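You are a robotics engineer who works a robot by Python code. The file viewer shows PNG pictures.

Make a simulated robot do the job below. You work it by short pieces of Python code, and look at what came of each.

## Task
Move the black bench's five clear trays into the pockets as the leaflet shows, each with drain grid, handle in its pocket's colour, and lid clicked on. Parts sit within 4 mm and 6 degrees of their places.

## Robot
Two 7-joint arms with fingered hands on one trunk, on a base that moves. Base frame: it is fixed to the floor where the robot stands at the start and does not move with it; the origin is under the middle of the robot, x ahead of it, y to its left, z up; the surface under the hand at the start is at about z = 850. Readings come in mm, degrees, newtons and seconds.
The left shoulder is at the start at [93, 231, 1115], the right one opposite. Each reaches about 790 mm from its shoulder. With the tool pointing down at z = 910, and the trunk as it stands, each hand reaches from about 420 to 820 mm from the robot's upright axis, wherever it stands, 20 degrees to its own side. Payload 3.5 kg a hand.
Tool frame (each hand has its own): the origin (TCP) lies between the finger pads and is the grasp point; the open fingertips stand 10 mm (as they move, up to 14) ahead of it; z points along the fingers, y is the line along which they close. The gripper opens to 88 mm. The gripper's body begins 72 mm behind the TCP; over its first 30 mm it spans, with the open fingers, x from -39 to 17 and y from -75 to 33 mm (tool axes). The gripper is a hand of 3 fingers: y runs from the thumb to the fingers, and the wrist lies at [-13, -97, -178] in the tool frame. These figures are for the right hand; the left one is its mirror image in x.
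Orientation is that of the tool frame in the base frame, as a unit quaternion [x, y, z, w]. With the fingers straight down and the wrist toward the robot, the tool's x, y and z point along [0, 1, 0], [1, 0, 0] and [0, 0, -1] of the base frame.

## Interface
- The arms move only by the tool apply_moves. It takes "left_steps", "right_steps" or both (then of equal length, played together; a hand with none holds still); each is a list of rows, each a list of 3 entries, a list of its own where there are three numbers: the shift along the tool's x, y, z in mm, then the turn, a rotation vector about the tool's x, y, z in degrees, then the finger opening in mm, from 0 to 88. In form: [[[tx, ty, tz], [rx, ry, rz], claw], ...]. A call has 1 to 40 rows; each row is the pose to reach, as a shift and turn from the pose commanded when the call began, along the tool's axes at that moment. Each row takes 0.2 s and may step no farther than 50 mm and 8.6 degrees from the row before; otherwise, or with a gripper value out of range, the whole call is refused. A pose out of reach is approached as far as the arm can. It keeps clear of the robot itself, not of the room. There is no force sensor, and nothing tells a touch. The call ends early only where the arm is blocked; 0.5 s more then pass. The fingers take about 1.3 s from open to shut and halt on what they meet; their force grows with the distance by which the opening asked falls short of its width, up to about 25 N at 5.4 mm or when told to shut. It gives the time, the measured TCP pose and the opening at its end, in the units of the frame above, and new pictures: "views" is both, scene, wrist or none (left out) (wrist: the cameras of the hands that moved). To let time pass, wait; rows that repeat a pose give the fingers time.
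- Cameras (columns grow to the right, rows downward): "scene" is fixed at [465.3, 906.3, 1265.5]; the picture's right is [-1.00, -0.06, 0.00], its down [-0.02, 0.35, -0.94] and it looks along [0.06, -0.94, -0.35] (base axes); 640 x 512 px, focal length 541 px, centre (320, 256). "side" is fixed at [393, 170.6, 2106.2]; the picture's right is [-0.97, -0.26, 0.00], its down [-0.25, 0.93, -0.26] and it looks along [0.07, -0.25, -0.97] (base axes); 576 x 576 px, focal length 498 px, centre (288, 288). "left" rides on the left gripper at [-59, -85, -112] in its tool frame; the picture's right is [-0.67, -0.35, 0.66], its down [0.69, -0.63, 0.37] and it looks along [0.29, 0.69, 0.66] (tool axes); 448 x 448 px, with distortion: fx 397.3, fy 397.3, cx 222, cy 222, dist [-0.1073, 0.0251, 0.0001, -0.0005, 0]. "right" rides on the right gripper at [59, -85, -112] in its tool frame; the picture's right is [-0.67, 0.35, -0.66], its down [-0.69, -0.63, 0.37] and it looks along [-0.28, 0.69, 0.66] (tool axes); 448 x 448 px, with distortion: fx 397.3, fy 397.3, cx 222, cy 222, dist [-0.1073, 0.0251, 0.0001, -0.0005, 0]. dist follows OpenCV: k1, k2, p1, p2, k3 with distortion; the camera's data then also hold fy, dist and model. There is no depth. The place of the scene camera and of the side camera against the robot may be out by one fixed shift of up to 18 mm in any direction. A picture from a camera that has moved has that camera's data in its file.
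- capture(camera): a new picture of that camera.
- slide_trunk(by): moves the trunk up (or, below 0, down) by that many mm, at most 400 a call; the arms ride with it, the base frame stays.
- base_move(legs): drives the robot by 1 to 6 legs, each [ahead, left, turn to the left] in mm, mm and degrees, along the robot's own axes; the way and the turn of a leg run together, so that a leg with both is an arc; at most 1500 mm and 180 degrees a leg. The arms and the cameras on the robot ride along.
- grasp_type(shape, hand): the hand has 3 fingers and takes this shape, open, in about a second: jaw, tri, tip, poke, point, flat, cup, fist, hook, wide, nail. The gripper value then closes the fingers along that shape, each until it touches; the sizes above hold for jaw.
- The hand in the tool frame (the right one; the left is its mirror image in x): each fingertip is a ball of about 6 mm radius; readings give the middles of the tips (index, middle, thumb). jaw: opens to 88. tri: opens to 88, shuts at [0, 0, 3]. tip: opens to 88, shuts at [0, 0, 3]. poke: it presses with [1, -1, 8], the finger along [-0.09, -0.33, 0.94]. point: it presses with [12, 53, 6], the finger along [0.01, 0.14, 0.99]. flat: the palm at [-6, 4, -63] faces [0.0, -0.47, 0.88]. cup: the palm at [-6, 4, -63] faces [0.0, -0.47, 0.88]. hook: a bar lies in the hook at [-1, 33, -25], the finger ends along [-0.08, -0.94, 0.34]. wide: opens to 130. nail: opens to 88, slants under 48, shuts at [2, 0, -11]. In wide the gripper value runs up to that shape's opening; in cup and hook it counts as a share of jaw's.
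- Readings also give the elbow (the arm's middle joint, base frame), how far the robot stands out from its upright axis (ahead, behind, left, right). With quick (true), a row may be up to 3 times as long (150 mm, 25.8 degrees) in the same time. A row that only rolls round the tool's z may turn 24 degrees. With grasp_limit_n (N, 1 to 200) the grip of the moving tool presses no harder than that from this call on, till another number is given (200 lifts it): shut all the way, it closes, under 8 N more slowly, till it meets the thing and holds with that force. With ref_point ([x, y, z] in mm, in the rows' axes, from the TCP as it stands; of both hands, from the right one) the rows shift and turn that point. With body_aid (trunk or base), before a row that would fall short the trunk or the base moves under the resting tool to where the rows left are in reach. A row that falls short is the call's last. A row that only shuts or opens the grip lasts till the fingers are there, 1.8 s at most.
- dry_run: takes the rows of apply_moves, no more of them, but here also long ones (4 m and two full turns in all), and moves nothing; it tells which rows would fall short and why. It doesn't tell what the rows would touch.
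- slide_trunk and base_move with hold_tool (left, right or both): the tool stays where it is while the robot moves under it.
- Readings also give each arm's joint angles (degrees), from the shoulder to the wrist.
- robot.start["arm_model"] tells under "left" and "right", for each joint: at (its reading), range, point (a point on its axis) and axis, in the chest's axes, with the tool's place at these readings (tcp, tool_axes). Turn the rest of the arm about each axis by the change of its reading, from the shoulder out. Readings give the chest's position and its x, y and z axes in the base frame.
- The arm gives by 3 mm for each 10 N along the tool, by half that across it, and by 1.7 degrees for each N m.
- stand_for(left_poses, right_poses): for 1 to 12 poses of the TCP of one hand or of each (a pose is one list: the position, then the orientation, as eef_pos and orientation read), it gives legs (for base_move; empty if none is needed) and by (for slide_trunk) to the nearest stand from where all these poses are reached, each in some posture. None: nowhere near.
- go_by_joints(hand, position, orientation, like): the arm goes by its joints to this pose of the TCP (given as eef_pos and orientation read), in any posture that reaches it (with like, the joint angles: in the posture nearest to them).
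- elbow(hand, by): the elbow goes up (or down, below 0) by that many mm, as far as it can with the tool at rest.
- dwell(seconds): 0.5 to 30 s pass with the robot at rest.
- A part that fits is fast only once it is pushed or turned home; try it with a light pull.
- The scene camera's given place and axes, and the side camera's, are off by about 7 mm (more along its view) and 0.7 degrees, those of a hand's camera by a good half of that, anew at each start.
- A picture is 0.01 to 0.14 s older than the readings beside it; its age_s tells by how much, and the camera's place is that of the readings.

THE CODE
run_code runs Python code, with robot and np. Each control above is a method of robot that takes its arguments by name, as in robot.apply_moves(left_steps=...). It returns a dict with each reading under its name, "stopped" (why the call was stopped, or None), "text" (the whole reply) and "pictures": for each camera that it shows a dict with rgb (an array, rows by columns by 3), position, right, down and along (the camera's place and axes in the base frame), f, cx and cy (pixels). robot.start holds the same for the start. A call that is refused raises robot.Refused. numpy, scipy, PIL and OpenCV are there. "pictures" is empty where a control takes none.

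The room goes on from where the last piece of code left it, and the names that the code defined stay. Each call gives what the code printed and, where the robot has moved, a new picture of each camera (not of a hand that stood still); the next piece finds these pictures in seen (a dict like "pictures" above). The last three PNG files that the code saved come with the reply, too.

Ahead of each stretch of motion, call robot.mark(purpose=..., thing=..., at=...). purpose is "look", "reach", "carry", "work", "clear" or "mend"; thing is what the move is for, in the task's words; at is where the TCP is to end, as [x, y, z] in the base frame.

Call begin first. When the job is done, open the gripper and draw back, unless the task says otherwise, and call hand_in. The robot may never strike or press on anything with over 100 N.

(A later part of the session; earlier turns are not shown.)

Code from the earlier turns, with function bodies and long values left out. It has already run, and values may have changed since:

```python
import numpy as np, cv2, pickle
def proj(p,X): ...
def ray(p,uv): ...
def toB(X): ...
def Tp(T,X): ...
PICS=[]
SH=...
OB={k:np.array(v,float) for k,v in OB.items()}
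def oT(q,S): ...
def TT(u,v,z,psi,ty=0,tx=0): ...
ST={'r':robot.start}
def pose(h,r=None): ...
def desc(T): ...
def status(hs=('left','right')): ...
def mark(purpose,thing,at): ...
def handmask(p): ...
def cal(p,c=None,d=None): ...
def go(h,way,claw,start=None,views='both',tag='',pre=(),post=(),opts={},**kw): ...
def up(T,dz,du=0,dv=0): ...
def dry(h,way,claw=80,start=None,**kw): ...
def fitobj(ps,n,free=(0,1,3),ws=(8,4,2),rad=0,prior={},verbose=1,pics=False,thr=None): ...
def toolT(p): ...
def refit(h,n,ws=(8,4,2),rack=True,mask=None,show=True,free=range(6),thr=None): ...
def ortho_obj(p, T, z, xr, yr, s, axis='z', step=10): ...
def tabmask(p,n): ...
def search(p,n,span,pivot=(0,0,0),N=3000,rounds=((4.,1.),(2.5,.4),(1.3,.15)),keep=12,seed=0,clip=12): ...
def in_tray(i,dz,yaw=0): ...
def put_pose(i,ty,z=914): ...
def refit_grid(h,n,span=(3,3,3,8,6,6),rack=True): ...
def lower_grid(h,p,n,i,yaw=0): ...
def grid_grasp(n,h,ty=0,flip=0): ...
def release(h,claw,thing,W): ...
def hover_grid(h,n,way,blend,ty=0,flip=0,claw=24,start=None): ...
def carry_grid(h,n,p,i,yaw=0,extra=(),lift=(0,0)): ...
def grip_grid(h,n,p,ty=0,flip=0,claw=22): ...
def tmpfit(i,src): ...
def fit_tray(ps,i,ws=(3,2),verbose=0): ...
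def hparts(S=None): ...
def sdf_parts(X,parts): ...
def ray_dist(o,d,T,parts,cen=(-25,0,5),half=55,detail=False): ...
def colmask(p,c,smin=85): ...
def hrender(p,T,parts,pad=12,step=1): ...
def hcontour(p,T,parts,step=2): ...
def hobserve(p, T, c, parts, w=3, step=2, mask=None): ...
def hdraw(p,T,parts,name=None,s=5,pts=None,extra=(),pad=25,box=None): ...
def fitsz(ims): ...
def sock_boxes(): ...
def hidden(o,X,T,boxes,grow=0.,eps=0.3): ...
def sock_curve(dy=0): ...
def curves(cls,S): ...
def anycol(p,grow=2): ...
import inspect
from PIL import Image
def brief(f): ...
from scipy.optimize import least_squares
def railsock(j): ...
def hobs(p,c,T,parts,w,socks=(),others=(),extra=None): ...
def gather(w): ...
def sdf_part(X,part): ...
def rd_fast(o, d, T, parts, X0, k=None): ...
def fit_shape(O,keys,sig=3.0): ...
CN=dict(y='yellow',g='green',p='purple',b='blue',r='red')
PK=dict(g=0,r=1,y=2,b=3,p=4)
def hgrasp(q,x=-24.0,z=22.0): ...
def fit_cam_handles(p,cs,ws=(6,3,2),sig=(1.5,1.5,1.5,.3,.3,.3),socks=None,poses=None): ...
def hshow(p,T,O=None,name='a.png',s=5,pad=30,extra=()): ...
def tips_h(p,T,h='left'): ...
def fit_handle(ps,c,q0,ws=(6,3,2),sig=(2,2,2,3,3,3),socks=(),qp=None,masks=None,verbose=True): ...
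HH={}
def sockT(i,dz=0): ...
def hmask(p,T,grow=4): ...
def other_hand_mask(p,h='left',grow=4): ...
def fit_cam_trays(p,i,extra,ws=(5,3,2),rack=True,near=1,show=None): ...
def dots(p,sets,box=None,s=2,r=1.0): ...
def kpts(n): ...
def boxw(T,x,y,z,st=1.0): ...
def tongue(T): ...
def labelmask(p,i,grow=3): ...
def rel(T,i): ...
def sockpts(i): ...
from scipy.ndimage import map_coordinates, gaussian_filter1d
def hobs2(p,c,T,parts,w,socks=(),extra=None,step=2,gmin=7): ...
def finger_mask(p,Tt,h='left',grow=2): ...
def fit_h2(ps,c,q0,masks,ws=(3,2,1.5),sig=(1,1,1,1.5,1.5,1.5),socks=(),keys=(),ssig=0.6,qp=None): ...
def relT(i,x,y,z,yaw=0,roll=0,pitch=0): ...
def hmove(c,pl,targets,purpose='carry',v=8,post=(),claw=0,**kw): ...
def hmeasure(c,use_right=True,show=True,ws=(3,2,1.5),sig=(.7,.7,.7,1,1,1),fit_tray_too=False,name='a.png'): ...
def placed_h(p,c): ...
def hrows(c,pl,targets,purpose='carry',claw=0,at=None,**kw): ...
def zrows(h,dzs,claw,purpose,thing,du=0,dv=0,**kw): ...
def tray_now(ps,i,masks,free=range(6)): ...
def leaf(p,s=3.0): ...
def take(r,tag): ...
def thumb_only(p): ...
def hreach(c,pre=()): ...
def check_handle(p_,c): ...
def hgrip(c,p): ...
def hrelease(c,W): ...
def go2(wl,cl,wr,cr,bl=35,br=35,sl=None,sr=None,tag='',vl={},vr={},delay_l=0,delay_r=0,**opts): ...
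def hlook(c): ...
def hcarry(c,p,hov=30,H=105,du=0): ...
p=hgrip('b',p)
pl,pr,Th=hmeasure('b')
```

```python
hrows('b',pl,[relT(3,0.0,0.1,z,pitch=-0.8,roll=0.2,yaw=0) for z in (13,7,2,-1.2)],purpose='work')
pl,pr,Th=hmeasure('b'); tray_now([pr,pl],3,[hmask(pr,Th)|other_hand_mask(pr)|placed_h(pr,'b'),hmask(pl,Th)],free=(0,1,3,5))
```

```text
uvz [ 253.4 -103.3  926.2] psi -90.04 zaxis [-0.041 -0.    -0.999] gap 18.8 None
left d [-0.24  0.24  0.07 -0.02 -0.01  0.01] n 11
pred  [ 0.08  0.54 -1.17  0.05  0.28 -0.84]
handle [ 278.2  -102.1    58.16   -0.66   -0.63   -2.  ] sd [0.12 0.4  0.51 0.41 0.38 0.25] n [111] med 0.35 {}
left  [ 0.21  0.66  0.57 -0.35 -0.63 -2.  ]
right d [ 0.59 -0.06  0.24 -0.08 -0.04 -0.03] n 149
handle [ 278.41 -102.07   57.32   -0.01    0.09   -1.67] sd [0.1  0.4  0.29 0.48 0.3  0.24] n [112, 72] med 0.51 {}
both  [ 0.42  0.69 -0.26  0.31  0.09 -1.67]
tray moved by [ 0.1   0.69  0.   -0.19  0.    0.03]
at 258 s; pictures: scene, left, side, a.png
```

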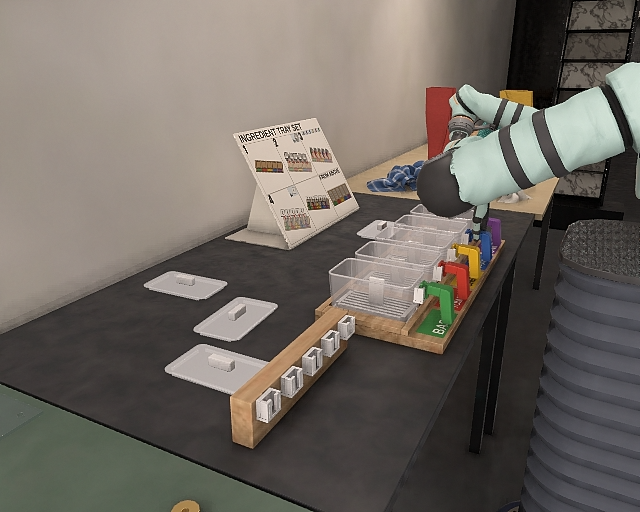

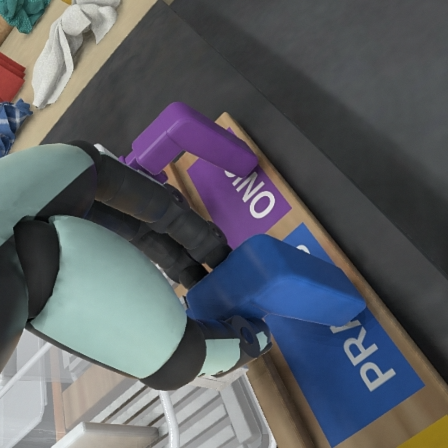

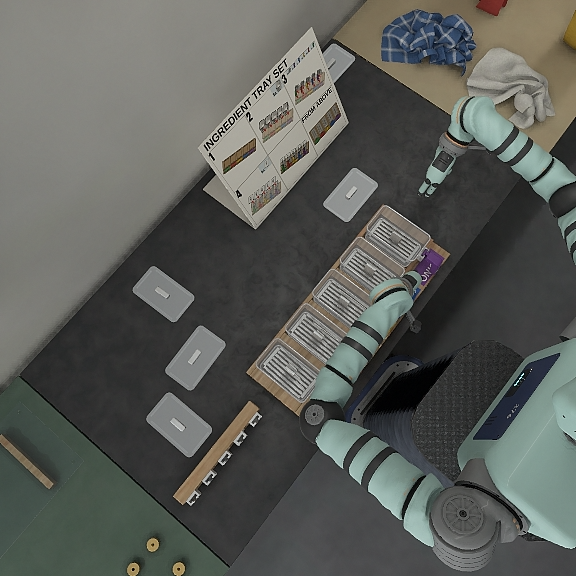

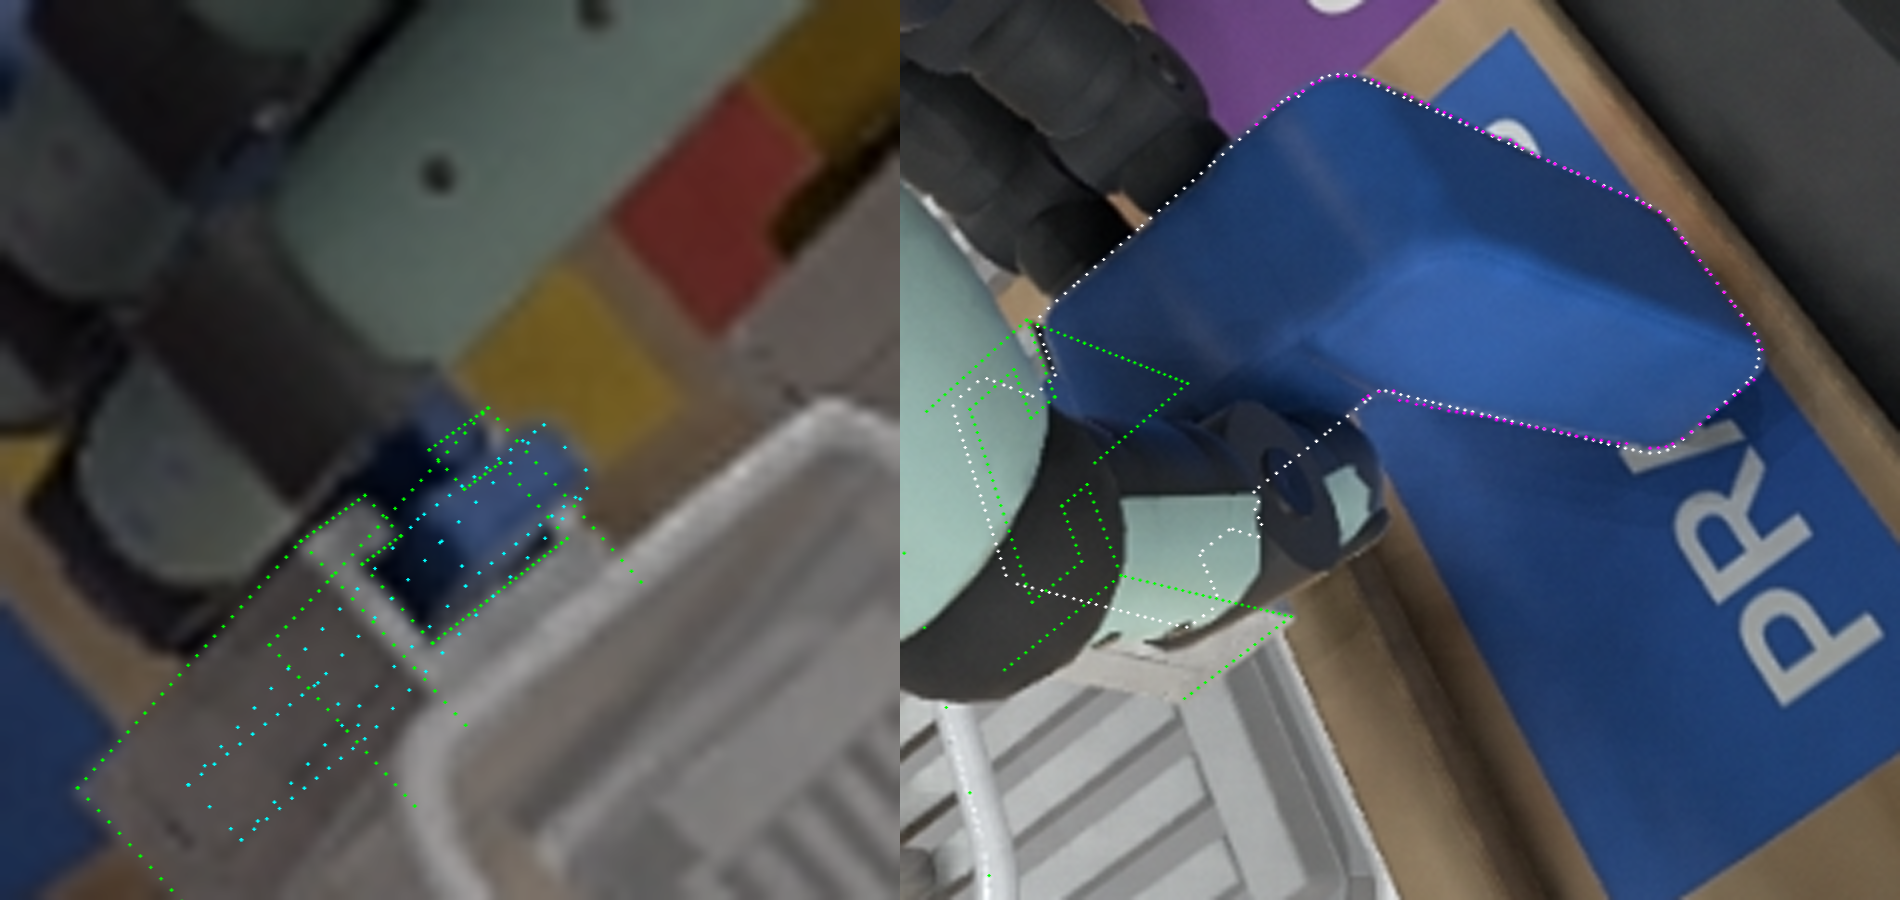

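```python
c_=[]
for i,p_ in enumerate(PICS):
    if p_['cam'] not in('left','right'): continue
    pc=cal(p_)
    for n in ('L1','L2','L3','L4','L5'):
        pt=oT(OB[n],SH)[:3,3]+[0,0,14]; u=proj(pc,pt); d=np.linalg.norm(pt-pc['position'])
        if 25<u[0]<423 and 25<u[1]<423:
            m=p_.get('mask')
            if m is None: m=handmask(p_)
            if not m[int(u[1]),int(u[0])]: c_.append((round(d),n,i,round(np.degrees(np.arcsin((pc['position'][2]-pt[2])/d)))))
c_.sort(); print(c_[:40])
seen_=set(); ims=[]
for d,n,i,el in c_:
    key=(n,tuple(np.round(np.array(PICS[i]['position'])/40)))
    if key in seen_: continue
    seen_.add(key); p_=PICS[i]; u=proj(cal(p_),oT(OB[n],SH)[:3,3]+[0,0,10]); h=int(85*397/d)
    a=np.pad(p_['rgb'],((200,200),(200,200),(0,0)))[int(u[1])+200-h:int(u[1])+200+h,int(u[0])+200-h:int(u[0])+200+h]
    a=cv2.resize(a,(600,600),interpolation=cv2.INTER_CUBIC); cv2.putText(a,'%s #%d d%d el%d'%(n,i,d,el),(5,25),0,.8,(0,255,0),2); ims.append(a)
    if len(ims)==6: break
Image.fromarray(np.vstack([np.hstack(ims[:3]),np.hstack(ims[3:])])).save('a.png')
print(curves('L',SH).keys(), [ (k,v[1],np.shape(v[0])) for k,v in curves('L',SH).items()])
```

```text
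[(370, 'L4', 220, 42), (370, 'L4', 235, 42), (370, 'L4', 238, 42), (371, 'L4', 226, 42), (371, 'L4', 229, 42), (371, 'L4', 232, 42), (371, 'L4', 243, 42), (371, 'L4', 246, 42), (371, 'L4', 249, 42), (371, 'L4', 252, 42), (390, 'L3', 107, 23), (412, 'L1', 95, 20), (417, 'L4', 51, 28), (423, 'L2', 111, 30), (429, 'L1', 93, 25), (430, 'L5', 78, 19), (445, 'L5', 76, 24), (459, 'L4', 23, 20), (476, 'L1', 89, 39), (476, 'L4', 62, 41), (513, 'L2', 2, 54), (521, 'L4', 48, 36), (535, 'L3', 117, 17), (543, 'L1', 2, 50), (575, 'L4', 6, 46), (575, 'L4', 10, 46), (601, 'L4', 183, 20), (602, 'L4', 186, 19), (606, 'L1', 167, 19), (607, 'L1', 165, 19), (607, 'L1', 171, 19), (607, 'L3', 2, 43), (622, 'L1', 121, 16), (634, 'L3', 1, 43), (687, 'L5', 131, 12), (698, 'L5', 129, 15), (732, 'L1', 135, 13), (732, 'L1', 137, 13), (743, 'L2', 125, 22), (760, 'L1', 141, 19)]
dict_keys(['out']) [('out', 'in', (2, 56, 3))]
at 258 s; pictures: a.png
```

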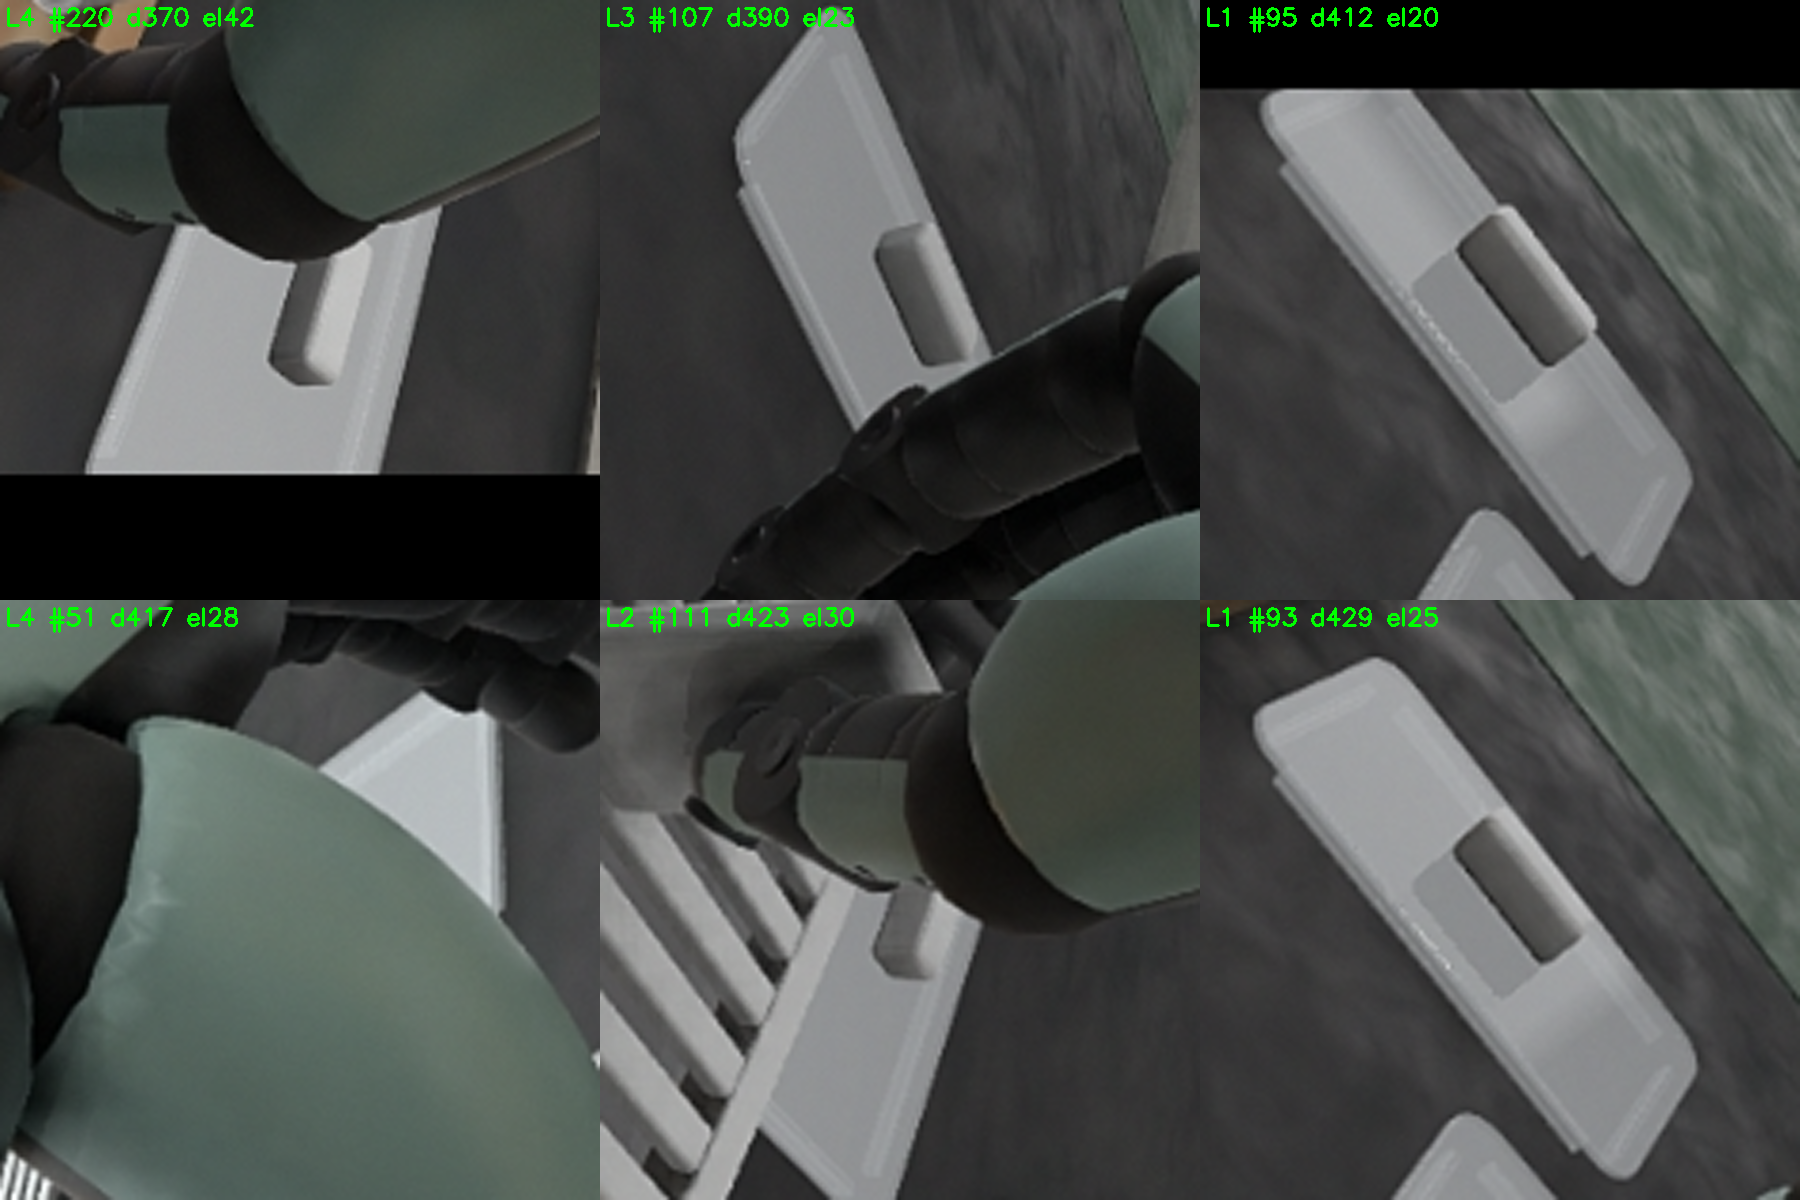

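```python
LS=dict(kx=20.,ky=6.,kz=24.,kr=2.5,z0=6.,z1=8.7,sy=40.,sx=70.,sl=58.,sw=28.)
def kparts(S=None):
    S=S or LS; return [(np.array([0,0,(S['kz']+S['z1']-4)/2]),np.eye(3),np.array([S['kx'],S['ky'],(S['kz']-S['z1']+4)/2]),S['kr'])]
def knobw(T): return boxw(T,(-LS['kx'],LS['kx']),(-LS['ky'],LS['ky']),(LS['z1'],LS['kz']),st=2)
def skirtw(T):
    P=[]
    for s in(-1,1):
        P+=[[x,s*LS['sy'],0] for x in np.arange(-LS['sl'],LS['sl']+.1,2)]+[[e*LS['sl'],s*LS['sy'],z] for e in(-1,1) for z in range(7)]
        P+=[[s*LS['sx'],y,0] for y in np.arange(-LS['sw'],LS['sw']+.1,2)]+[[s*LS['sx'],e*LS['sw'],z] for e in(-1,1) for z in range(7)]
    return Tp(T,np.array(P,float))
ims=[]; LQ={}
for n,i in (('L4',220),('L1',95),('L1',93),('L3',107),('L2',2),('L1',89)):
    p_=PICS[i]; 
    if p_.get('mask') is None: p_['mask']=handmask(p_)
    OB['Lx']=np.r_[OB[n][:4],0,0]; fitobj([p_],'Lx',free=(0,1,3),ws=(6,3,2),verbose=0); LQ[i]=OB['Lx'].copy(); print(n,i,np.round(OB['Lx'],1))
    T=oT(OB['Lx'],SH); u=proj(cal(p_),T[:3,3]+[0,0,10]); d=np.linalg.norm(T[:3,3]-cal(p_)['position']); h=int(80*397/d)
    bx=(u[0]-h,u[1]-h,u[0]+h,u[1]+h); a=dots(p_,[(kpts('Lx')[:56] if len(kpts('Lx'))>56 else kpts('Lx'),(0,255,0)),(knobw(T),(255,0,255)),(skirtw(T),(0,255,255))],box=bx,s=640/(2*h),r=.9)
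    ims.append(np.pad(a[:640,:640],((0,640-min(640,a.shape[0])),(0,640-min(640,a.shape[1])),(0,0))))
Image.fromarray(np.vstack([np.hstack(ims[:3]),np.hstack(ims[3:])])).save('a.png')
```

```text
L4 220 [ 530.6 -261.2    0.    88.5    0.     0. ]
L1 95 [502.2 488.7   0.    6.7   0.    0. ]
L1 93 [494.6 494.    0.   -0.1   0.    0. ]
L3 107 [745.6 273.7   0.    1.7   0.    0. ]
L2 2 [570.4 343.7   0.   92.8   0.    0. ]
L1 89 [494.9 492.2   0.    1.6   0.    0. ]
at 258 s; pictures: a.png
```

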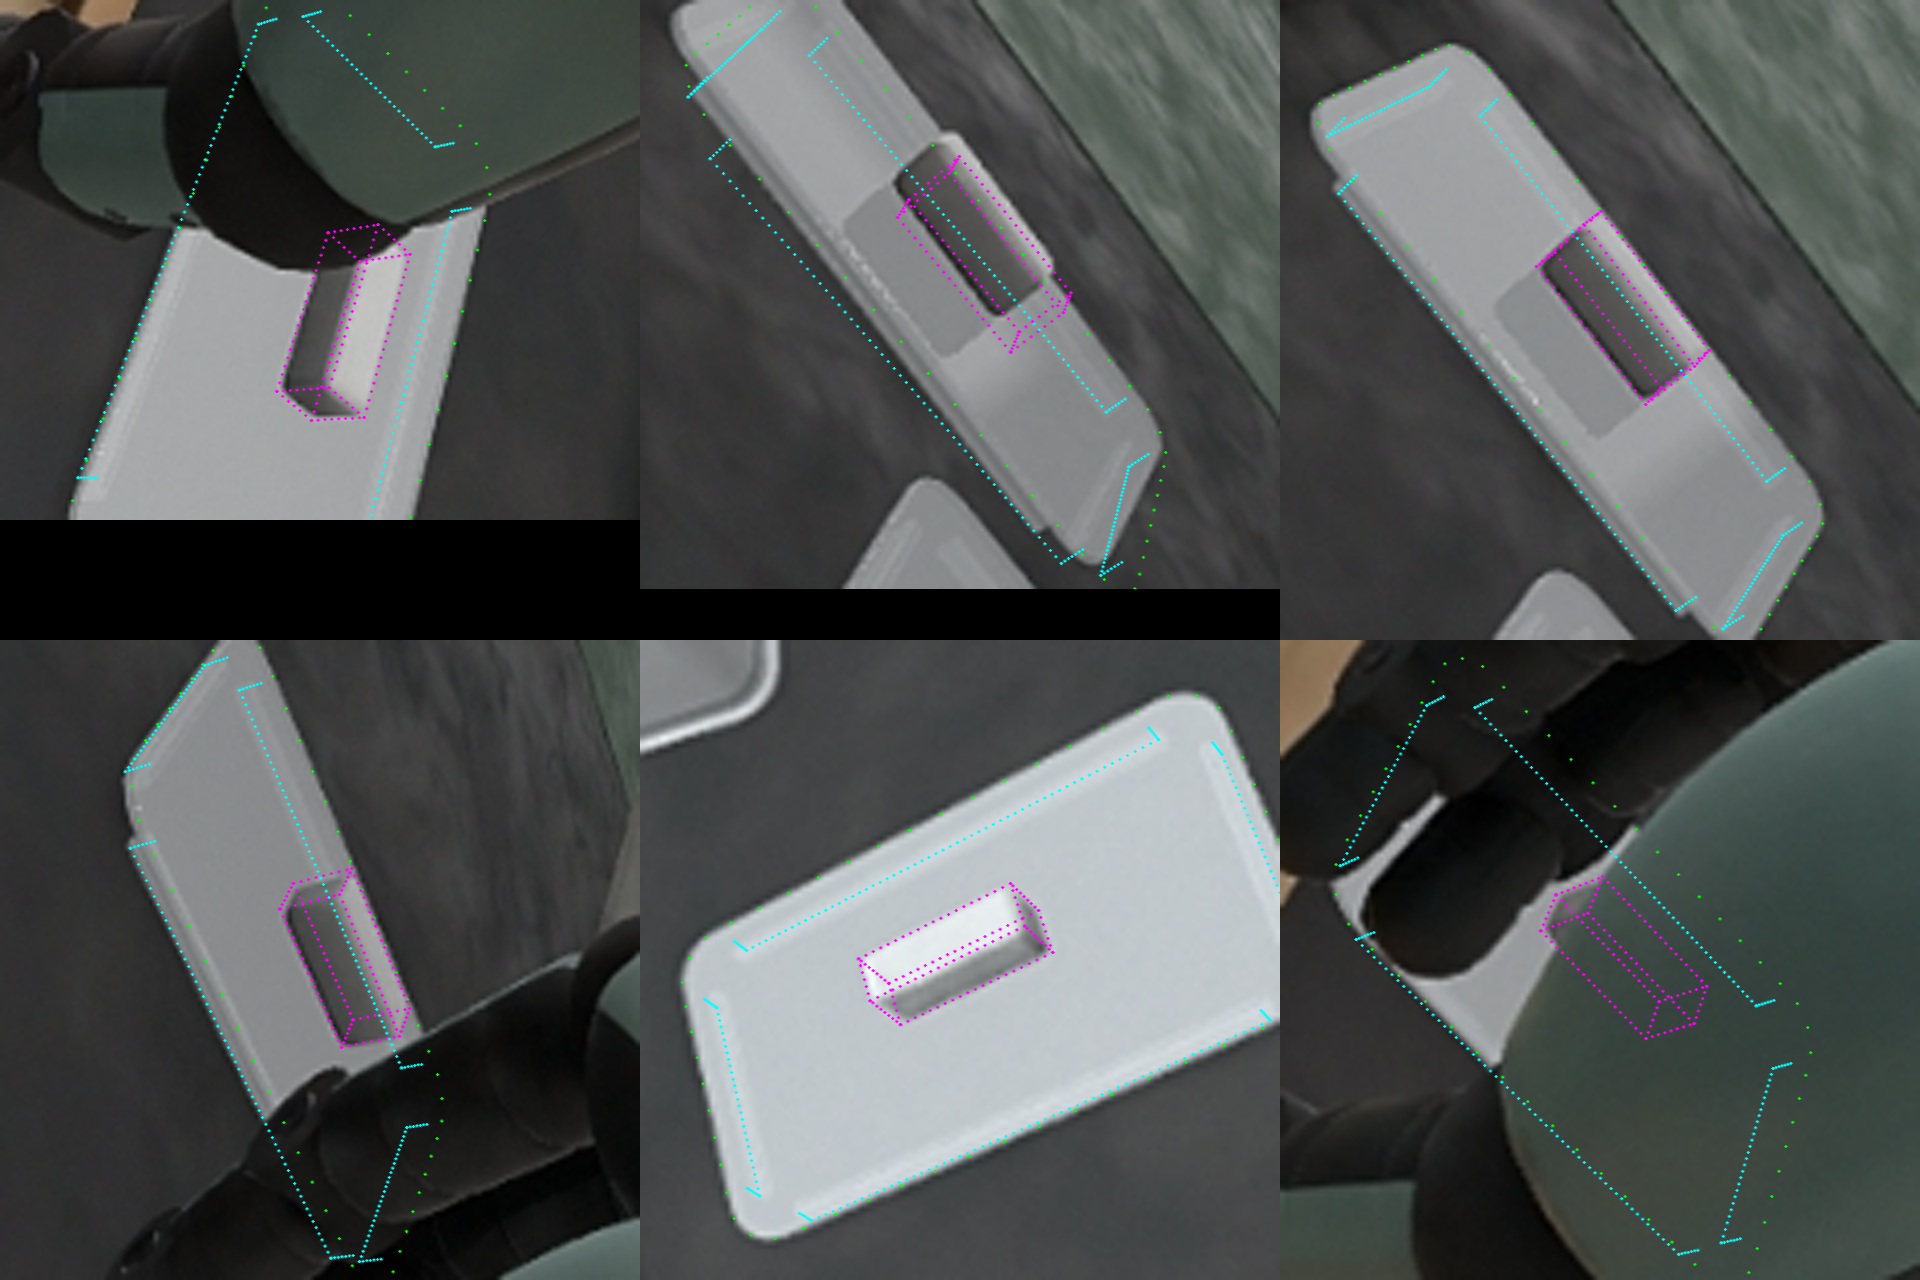

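```python
def lgrasp(q,psi0,z=19.0,dx=0):
    psi=q[3]+90; psi=psi+180*np.round((psi0-psi)/180)
    P=toB(Tp(oT(np.r_[q[:4],0,0],SH),np.array([[dx,0,z]]))[0]); return TT(P[0],P[1],P[2],psi)
G4=lgrasp(OB['L4'],0); print(desc(G4))
WL=TT(362,12,1000,-90)
T0=pose('left')
r1=dry('right',[up(G4,95,-10,-5),up(G4,25),G4],30,blend=[35,0]); r2=dry('left',[up(T0,60),WL],30,blend=30)
Pp=TT(359.3,-103.2,SH['zb']+18+71.7-6+19,90)
r3=dry('right',[up(G4,95,-10,-5),G4,up(G4,125),up(Pp,45),Pp],0,blend=[35,0,40,30])
if all('every row' in r_['text'] for r_ in (r1,r2,r3)):
    hrelease('b',WL); T0=pose('left')
    mark('reach','lid',G4[:3,3])
    go2([up(T0,60),WL],30,[up(G4,95,-10,-5),up(G4,25)],[22,30,30],bl=30,br=35,vl=dict(v=40,v0=8),vr=dict(v=40,w=8,v1=8),tag='over L4')
```

```text
uvz [ 530.3 -260.8  868.3] psi -0.27 zaxis [ 0.  0. -1.]
dry 16 rows: every row is in reach
dry 8 rows: every row is in reach
dry 30 rows: every row is in reach
gap after opening 35.4
dry 15 every row is in reach
t 263.3 stand [-84.8  45.2  -2.9] chest [-67.6, 79.1, 1249.4] trunk [-325.0, 130.0]
left uvz [ 361.4   11.8 1000.5] psi -90.04 zaxis [-0.004 -0.003 -1.   ] gap 30.6 q [66.3, 35.7, -60.8, 93.9, 106.0, -70.3, -4.8] elbow [ 246.  366. 1168.]
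right uvz [ 530.5 -260.9  892.9] psi -0.33 zaxis [-0.006  0.006 -1.   ] gap 28.3 q [42.3, 30.8, -21.1, 65.3, 50.9, -69.9, 34.9] elbow [ 150. -322. 1067.]
at 263 s; pictures: scene, right, left, side
```

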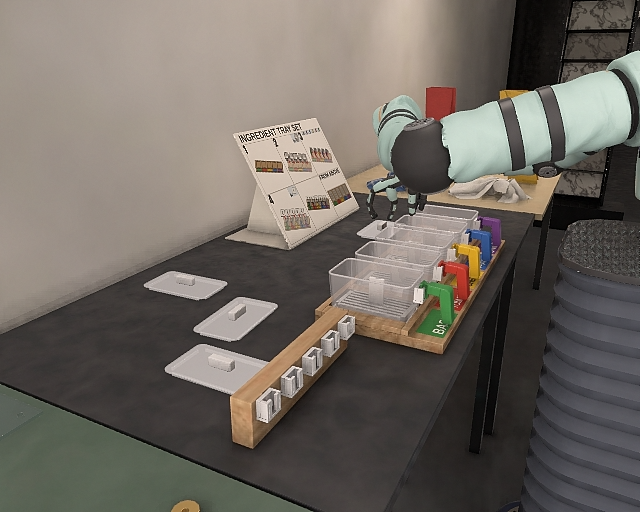

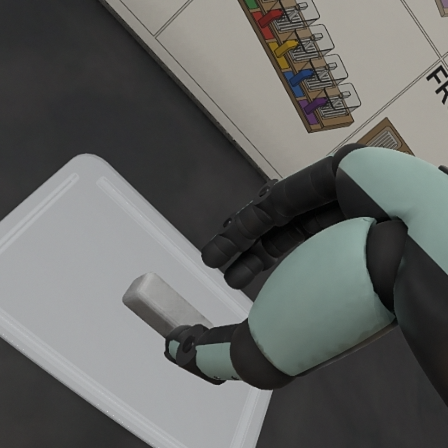

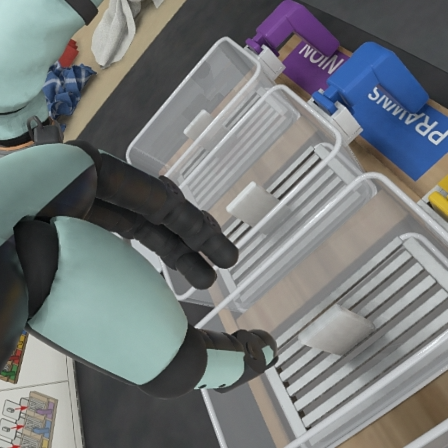

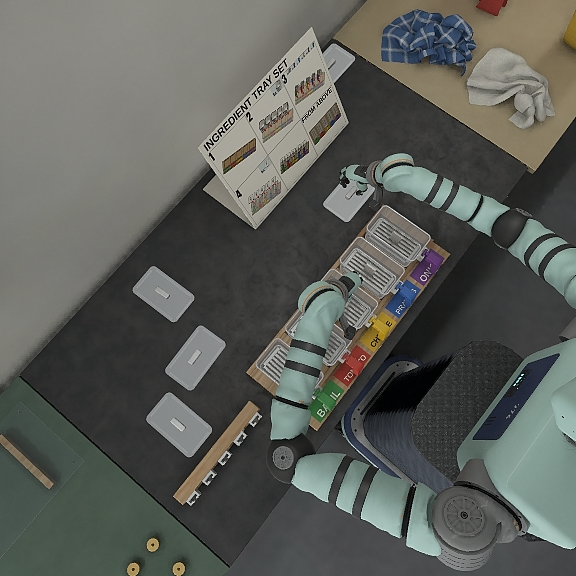

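```python
pl=ST['pics']['left']; pr=ST['pics']['right']
fit_cam_trays(pl,3,placed_h(pl,None)); 
for i in (2,3,4): tray_now([pl],i,[placed_h(pl,None)],free=(0,1,3))
check_handle(pl,'b'); check_handle(pl,'p')
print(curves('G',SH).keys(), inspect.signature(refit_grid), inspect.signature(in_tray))
def gridw(i,dx=0,dy=0):
    T=oT(OB['Tp%d'%i],SH); a,b=SH['ga'],SH['gb']; z=2.0+SH['gz']
    P=[[x+dx,s*b+dy,z] for s in(-1,1) for x in np.arange(-a,a+.1,3)]+[[s*a+dx,y+dy,z] for s in(-1,1) for y in np.arange(-b,b+.1,3)]
    return Tp(T,np.array(P))
def tabw(i): return boxw(oT(OB['Tp%d'%i],SH),(-15,15),(-3,3),(10,50),st=2)
rp=[i for i,p_ in enumerate(PICS) if p_['cam']=='right' and p_.get('d') is not None]
print([(i,PICS[i].get('tag'),np.round(toB(PICS[i]['position']))[1]) for i in rp][-30:])
Image.fromarray(dots(pl,[(gridw(i),(255,0,255)) for i in (2,3,4)]+[(tabw(i),(0,255,0)) for i in (2,3,4)],s=3.5,box=(100,20,448,448),r=1)).save('a.png')
```

```text
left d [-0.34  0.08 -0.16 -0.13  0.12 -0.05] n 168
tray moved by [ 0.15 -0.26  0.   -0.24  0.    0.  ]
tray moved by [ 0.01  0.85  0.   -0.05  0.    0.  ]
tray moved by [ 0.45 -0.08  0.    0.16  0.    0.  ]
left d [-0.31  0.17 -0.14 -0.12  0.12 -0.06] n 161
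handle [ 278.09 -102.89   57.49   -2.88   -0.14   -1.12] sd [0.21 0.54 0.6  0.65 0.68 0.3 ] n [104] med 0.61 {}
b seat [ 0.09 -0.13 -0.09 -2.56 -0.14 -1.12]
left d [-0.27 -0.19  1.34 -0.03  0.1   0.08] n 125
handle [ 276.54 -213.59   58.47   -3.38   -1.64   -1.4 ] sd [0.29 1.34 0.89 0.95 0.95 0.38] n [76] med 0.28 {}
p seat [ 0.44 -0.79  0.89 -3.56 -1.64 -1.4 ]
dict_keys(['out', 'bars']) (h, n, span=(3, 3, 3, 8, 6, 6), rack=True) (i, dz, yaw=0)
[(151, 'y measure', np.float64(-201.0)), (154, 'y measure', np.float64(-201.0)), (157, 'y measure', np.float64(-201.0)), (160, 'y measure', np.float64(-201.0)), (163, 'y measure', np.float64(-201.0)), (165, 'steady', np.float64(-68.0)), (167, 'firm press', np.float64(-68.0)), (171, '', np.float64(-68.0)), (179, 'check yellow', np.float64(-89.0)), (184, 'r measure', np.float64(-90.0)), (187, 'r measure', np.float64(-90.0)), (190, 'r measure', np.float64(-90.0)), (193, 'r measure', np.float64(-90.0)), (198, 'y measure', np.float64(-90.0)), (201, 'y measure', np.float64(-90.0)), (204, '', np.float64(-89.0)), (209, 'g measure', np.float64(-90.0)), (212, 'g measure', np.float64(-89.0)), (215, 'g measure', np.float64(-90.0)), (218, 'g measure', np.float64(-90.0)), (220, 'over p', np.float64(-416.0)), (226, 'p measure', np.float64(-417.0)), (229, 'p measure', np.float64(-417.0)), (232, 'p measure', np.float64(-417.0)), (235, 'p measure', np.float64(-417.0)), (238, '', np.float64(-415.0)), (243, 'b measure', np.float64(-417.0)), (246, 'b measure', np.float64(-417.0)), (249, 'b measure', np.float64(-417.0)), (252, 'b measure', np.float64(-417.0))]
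at 263 s; pictures: a.png
```

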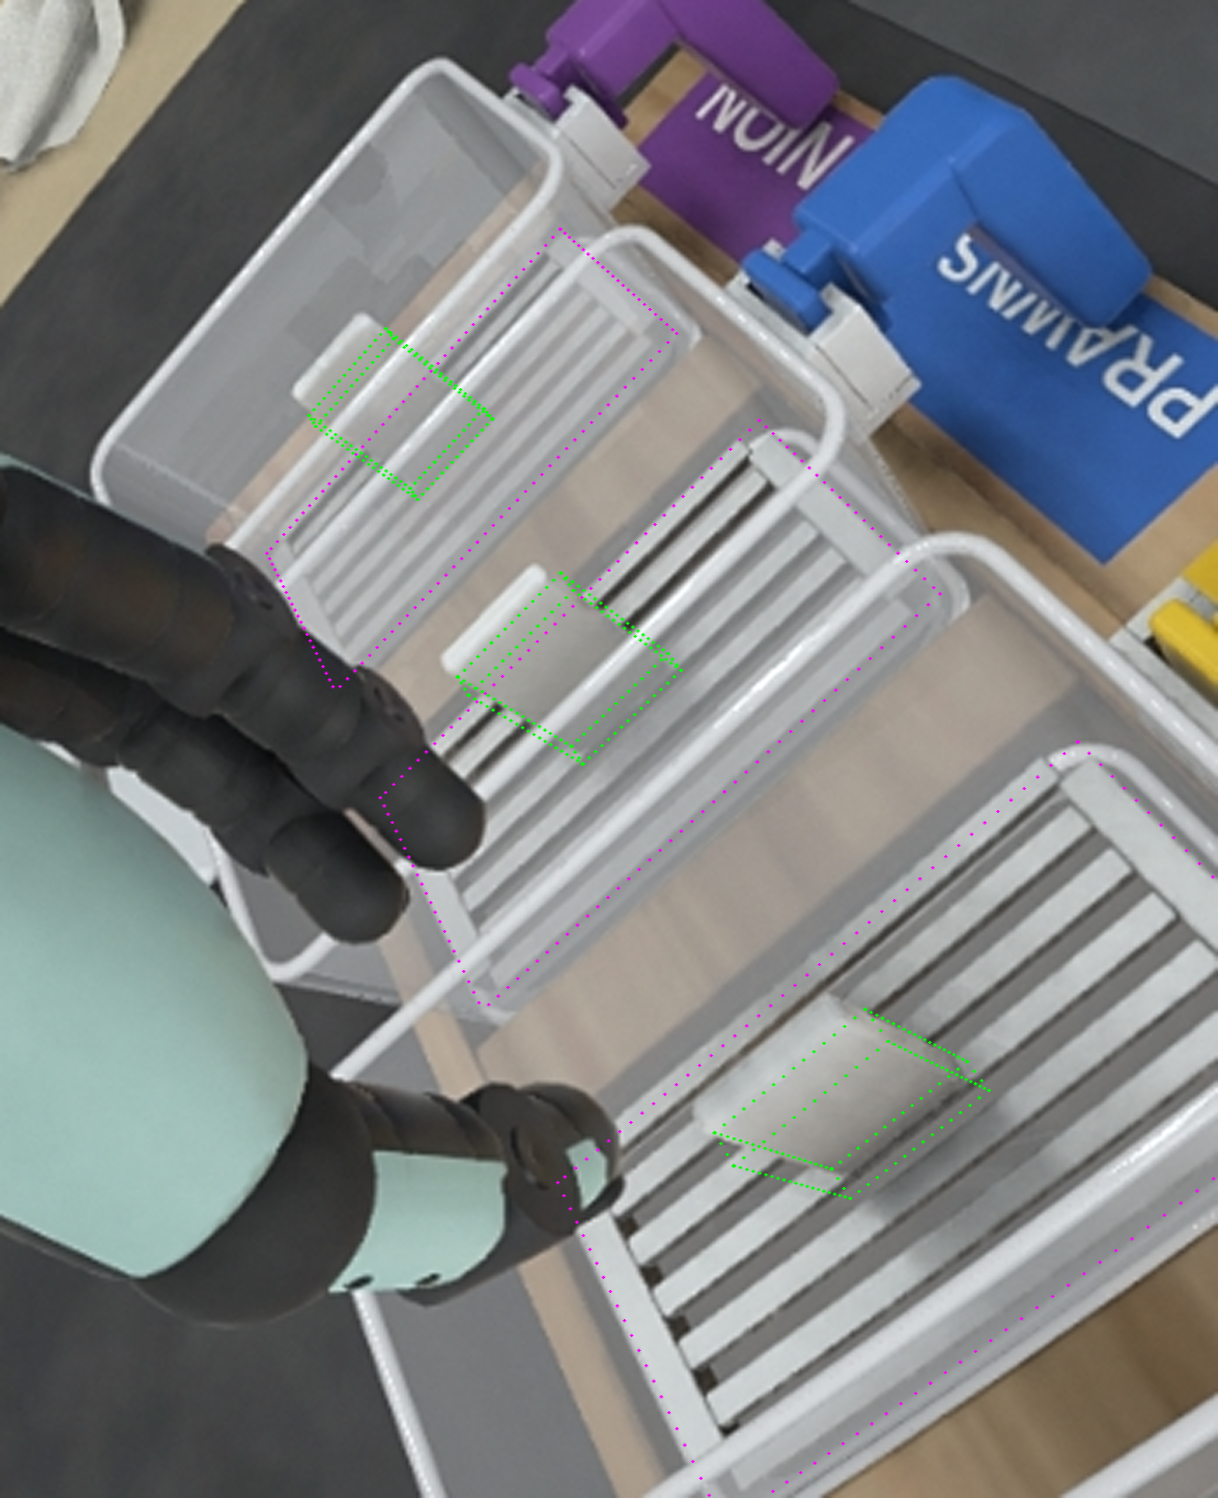

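```python
def tabw(i): return boxw(oT(OB['Tp%d'%i],SH),(-15,15),(-3,3),(10,55.5),st=2)
pL0=PICS[136]; print(pL0['cam'])
if pL0.get('mask') is None: pL0['mask']=handmask(pL0)
fit_cam_trays(pL0,1,np.zeros((448,448),bool))
ims=[]
for p_,i in ((pL0,0),(pL0,1),(pl,2),(pl,3),(pl,4),(PICS[204],0),(PICS[204],1),(PICS[204],2),(PICS[151],3),(PICS[238],4)):
    T=oT(OB['Tp%d'%i],SH); X=T[:3,3]+[0,0,25]; u=proj(cal(p_),X); d=np.linalg.norm(X-cal(p_)['position']); h=int(62*397/d)
    a=dots(p_,[(gridw(i),(255,0,255)),(tabw(i),(0,255,0))],box=(u[0]-h,u[1]-h,u[0]+h,u[1]+h),s=400/(2*h),r=.7)[:400,:400]
    ims.append(np.pad(a,((0,400-a.shape[0]),(0,400-a.shape[1]),(0,0))))
Image.fromarray(np.vstack([np.hstack(ims[:5]),np.hstack(ims[5:])])).save('a.png')
```

```text
left
left d [-0.09  0.24 -0.19 -0.04 -0.07  0.01] n 237
at 263 s; pictures: a.png
```

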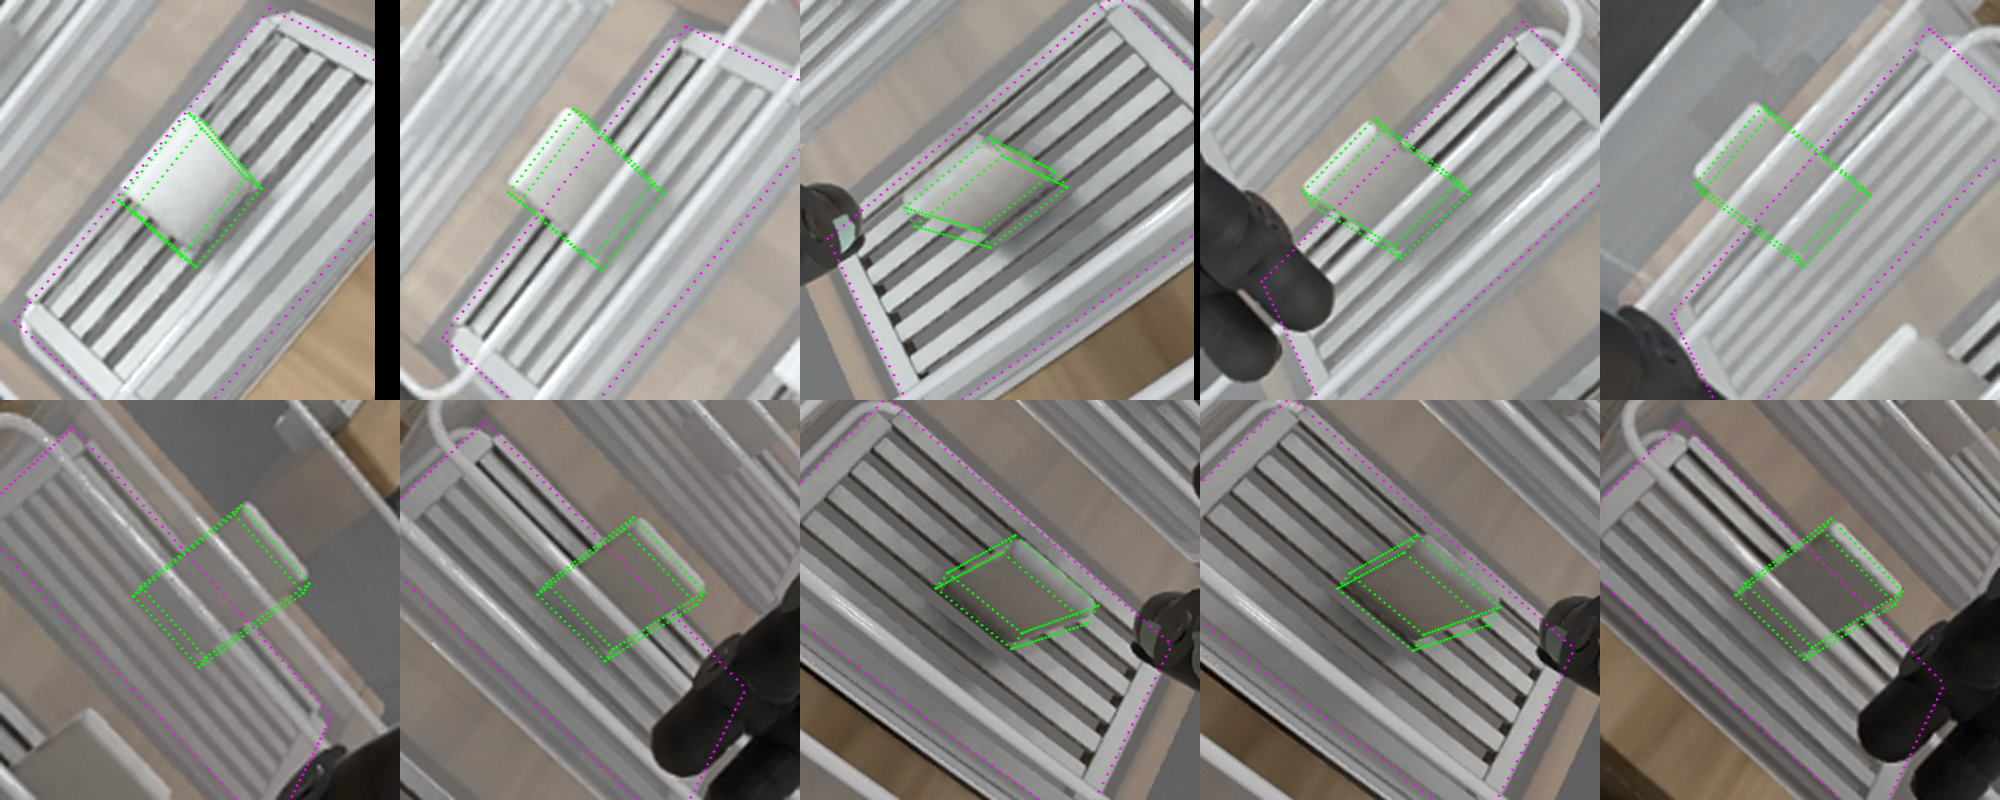

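```python
for i,(dv_,dy_) in {2:(-0.2,-0.2),3:(0.7,-0.1)}.items(): OB['Tp%d'%i][1]+=dv_; OB['Tp%d'%i][3]+=dy_
LS.update(la=75.0,lb=45.0,lr=13.3,er=1.35,zc=7.35)
def rr_pts(a,b,r,st=3.0):
    P=[];Tn=[]
    for sx,sy,a0 in((1,1,0),(-1,1,90),(-1,-1,180),(1,-1,270)):
        for t in np.radians(a0+np.linspace(0,90,9)[1:-1]): P.append([sx*(a-r)+r*np.cos(t),sy*(b-r)+r*np.sin(t)]); Tn.append([np.cos(t),np.sin(t)])
    for s in(-1,1):
        for x in np.linspace(-1,1,41): P.append([x*(a-r),s*b]); Tn.append([0,s])
        for y in np.linspace(-1,1,23): P.append([s*a,y*(b-r)]); Tn.append([s,0])
    P=np.array(P); N=np.array(Tn); return np.c_[P,np.zeros(len(P))],np.c_[N,np.zeros(len(N))],np.c_[-N[:,1],N[:,0],np.zeros(len(N))]
def lid_line(S=None):
    S=S or LS; P,N,Tg=rr_pts(S['la']-S['er'],S['lb']-S['er'],S['lr']-S['er']); P[:,2]=S['zc']; return P,N,Tg
def lid_pred(p,T,S=None):
    S=S or LS; pc=cal(p); P,N,Tg=lid_line(S); X=Tp(T,P); Nw=N@T[:3,:3].T; Tw=Tg@T[:3,:3].T
    d=X-pc['position']; d/=np.linalg.norm(d,axis=1)[:,None]; n=np.cross(Tw,d); n/=np.linalg.norm(n,axis=1)[:,None]; n*=np.sign((n*Nw).sum(1))[:,None]
    E=X+n*S['er']; uv=proj(pc,E); n2=proj(pc,E+n*.5)-uv; t2=proj(pc,E+Tw*.5)-uv; t2/=np.linalg.norm(t2,axis=1)[:,None]+1e-9
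    nn=np.c_[-t2[:,1],t2[:,0]]; nn*=np.sign((nn*n2).sum(1))[:,None]
    # elevation at which the plug strip would show beyond the plate edge
    dl=d@T[:3,:3]; near=(-(dl*N).sum(1))>0; el=np.degrees(np.arctan2(-dl[:,2],np.abs((dl*N).sum(1))))
    return uv,nn,~(near&(el<54))
def edge_search(p,uv,nn,w,pol=0,gmin=5,extra=None):
    H,W=p['rgb'].shape[:2]; s=np.arange(-w-4,w+4.01,.25); xy=uv[:,None]+nn[:,None]*s[None,:,None]
    if 'gray' not in p: p['gray']=p['rgb'].astype(np.float32).mean(2)
    pr_=map_coordinates(p['gray'],[xy[...,1],xy[...,0]],order=1,mode='nearest'); g=-gaussian_filter1d(pr_,2.4,axis=1,order=1)*4
    g=g*pol if pol else abs(g)
    sc=np.where(abs(s)[None]<=w,g*(1-.4*(s/w)**2)[None],-1); i=np.clip(sc.argmax(1),1,len(s)-2); ar=np.arange(len(uv)); A,Bq,C=g[ar,i-1],g[ar,i],g[ar,i+1]
    off=.5*(A-C)/np.minimum(A-2*Bq+C,-1e-9); ok=(abs(off)<1.5)&(Bq>gmin)&(uv[:,0]>4)&(uv[:,0]<W-5)&(uv[:,1]>4)&(uv[:,1]<H-5)
    q=uv+nn*(s[i]+np.clip(off,-1.5,1.5)*.25)[:,None]
    for m in (p.get('mask'),extra):
        if m is not None:
            ii=np.clip(np.round(q).astype(int),0,[W-1,H-1]); ok&=~m[ii[:,1],ii[:,0]]
    return q,ok
def knob_contour(p,T,S=None):
    S=S or LS; pc=cal(p); r=S['kr']; P=[]
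    u=np.array([[np.cos(a)*np.cos(e),np.sin(a)*np.cos(e),np.sin(e)] for a in np.radians(np.arange(0,360,15)) for e in np.radians(np.arange(0,91,15))])
    for sx in(-1,1):
        for sy in(-1,1):
            P+=list(np.array([sx*(S['kx']-r),sy*(S['ky']-r),S['kz']-r])+r*u); P+=list(np.array([sx*(S['kx']-r),sy*(S['ky']-r),S['z1']])+r*u[::7])
    P=np.array(P); uv=proj(pc,Tp(T,P)); hi=cv2.convexHull(uv.astype(np.float32),returnPoints=False)[:,0]; X=[];Tg=[];U=[];N=[]; c=uv.mean(0)
    for a,b in zip(hi,np.roll(hi,-1)):
        L=np.linalg.norm(P[b]-P[a])
        if L<5 or (P[a][2]<S['z1']+.1 and P[b][2]<S['z1']+.1): continue
        t2=(uv[b]-uv[a])/np.linalg.norm(uv[b]-uv[a]); n=np.array([-t2[1],t2[0]]); n*=np.sign(n@(uv[a]-c))
        for t in np.linspace(0,1,int(L/1.5)+2)[1:-1]: X.append(P[a]+(P[b]-P[a])*t); Tg.append((P[b]-P[a])/L); N.append(n)
    X=np.array(X); return proj(pc,Tp(T,X)),np.array(N),X,np.array(Tg)
def fit_lid(ps,q0,masks=None,ws=(8,4,2),sig=(3,3,3,3,3,3),qp=None,pol=0,keys=(),knob=True,verbose=True,gmin=5):
    qp=np.array(q0 if qp is None else qp,float); s0=np.array([LS[k] for k in keys]); x=np.r_[np.array(q0,float),s0]; masks=masks or [None]*len(ps)
    for w in ws:
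        S=dict(LS); S.update(zip(keys,x[6:])); T=oT(x[:6],SH); O=[]
        for p,m in zip(ps,masks):
            pc=cal(p); ww=w if p['cam'] in('left','right') else min(w,2); uv,nn,vis=lid_pred(p,T,S); q,ok=edge_search(p,uv,nn,ww,pol,gmin,m); ok&=vis
            sg=0.5*max(0.55,np.linalg.norm(pc['position']-T[:3,3])/p['f'])*max(1,w/3)
            o=dict(p=p,q=q[ok],idx=np.nonzero(ok)[0],d=ray(pc,q[ok]) if ok.any() else np.zeros((0,3)),o=pc['position'],sg=sg,kq=np.zeros((0,2)))
            if knob and p['cam'] in('left','right'):
                ku,kn,kX,kT=knob_contour(p,T,S); kq,kok=edge_search(p,ku,kn,min(ww,4),0,3,m)
                if kok.any(): o.update(kq=kq[kok],kd=ray(pc,kq[kok]),kX=kX[kok],kT=kT[kok])
            O.append(o)
        def f(x):
            S=dict(LS); S.update(zip(keys,x[6:])); T=oT(x[:6],SH); P,N,Tg=lid_line(S); R=T[:3,:3]; r=[]
            for o in O:
                i=o['idx']; n=np.cross(Tg[i]@R.T,o['d']); n/=np.linalg.norm(n,axis=1)[:,None]+1e-12; n*=np.sign((n*(N[i]@R.T)).sum(1))[:,None]
                r.append((((o['o']-Tp(T,P[i]))*n).sum(1)-S['er'])/o['sg'])
                if len(o['kq']):
                    n=np.cross(o['kT']@R.T,o['kd']); n/=np.linalg.norm(n,axis=1)[:,None]+1e-12; r.append(((o['o']-Tp(T,o['kX']))*n).sum(1)/(1.6*o['sg']))
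            return np.concatenate(r+[(x[:6]-qp)/np.array(sig),(x[6:]-s0)/1.0])
        s=least_squares(f,x,loss='cauchy',max_nfev=10,jac=lambda x:np.stack([(f(x+0.02*e)-f(x-0.02*e))/0.04 for e in np.eye(len(x))],1)); x=s.x
    C=np.linalg.inv(s.jac.T@s.jac)
    if verbose: print('lid',np.round(x[:6],2),'sd',np.round(np.sqrt(np.diag(C))[:6],2),'n',[(len(o['q']),len(o['kq'])) for o in O],'med',round(np.median(abs(s.fun)),2),dict(zip(keys,np.round(x[6:],2))))
    return x[:6],O
def lshow(p,T,o=None,box=None,s=2.2,extra=()):
    return dots(p,[(lid_pred(p,T)[0],(0,255,0)),(knob_contour(p,T)[0],(0,255,0)),(skirtw(T),(0,200,255))]+([(o['q'],(255,0,255)),(o['kq'],(255,0,0))] if o else [])+list(extra),box=box,s=s,r=1.0)
q,O=fit_lid([pr],np.r_[OB['L4'][:4],0,0],sig=(3,3,.5,3,.2,.2),pol=1,knob=False)
q,O=fit_lid([pr],q,qp=np.r_[OB['L4'][:4],0,0],ws=(3,2),sig=(3,3,.7,3,.2,.2),pol=1,knob=False,keys=('la','lb','lr'))
Image.fromarray(lshow(pr,oT(q,SH),O[0],box=(0,140,300,448),s=4.5)).save('a.png')
```

```text
lid [ 530.19 -261.04   -0.52   89.52    0.09   -0.03] sd [0.11 0.08 0.17 0.14 0.17 0.16] n [(75, 0)] med 0.09 {}
lid [ 529.93 -260.88   -0.1    89.49    0.     -0.  ] sd [0.37 0.28 0.67 0.14 0.2  0.17] n [(74, 0)] med 0.08 {'la': np.float64(74.79), 'lb': np.float64(44.81), 'lr': np.float64(12.42)}
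at 263 s; pictures: a.png
```

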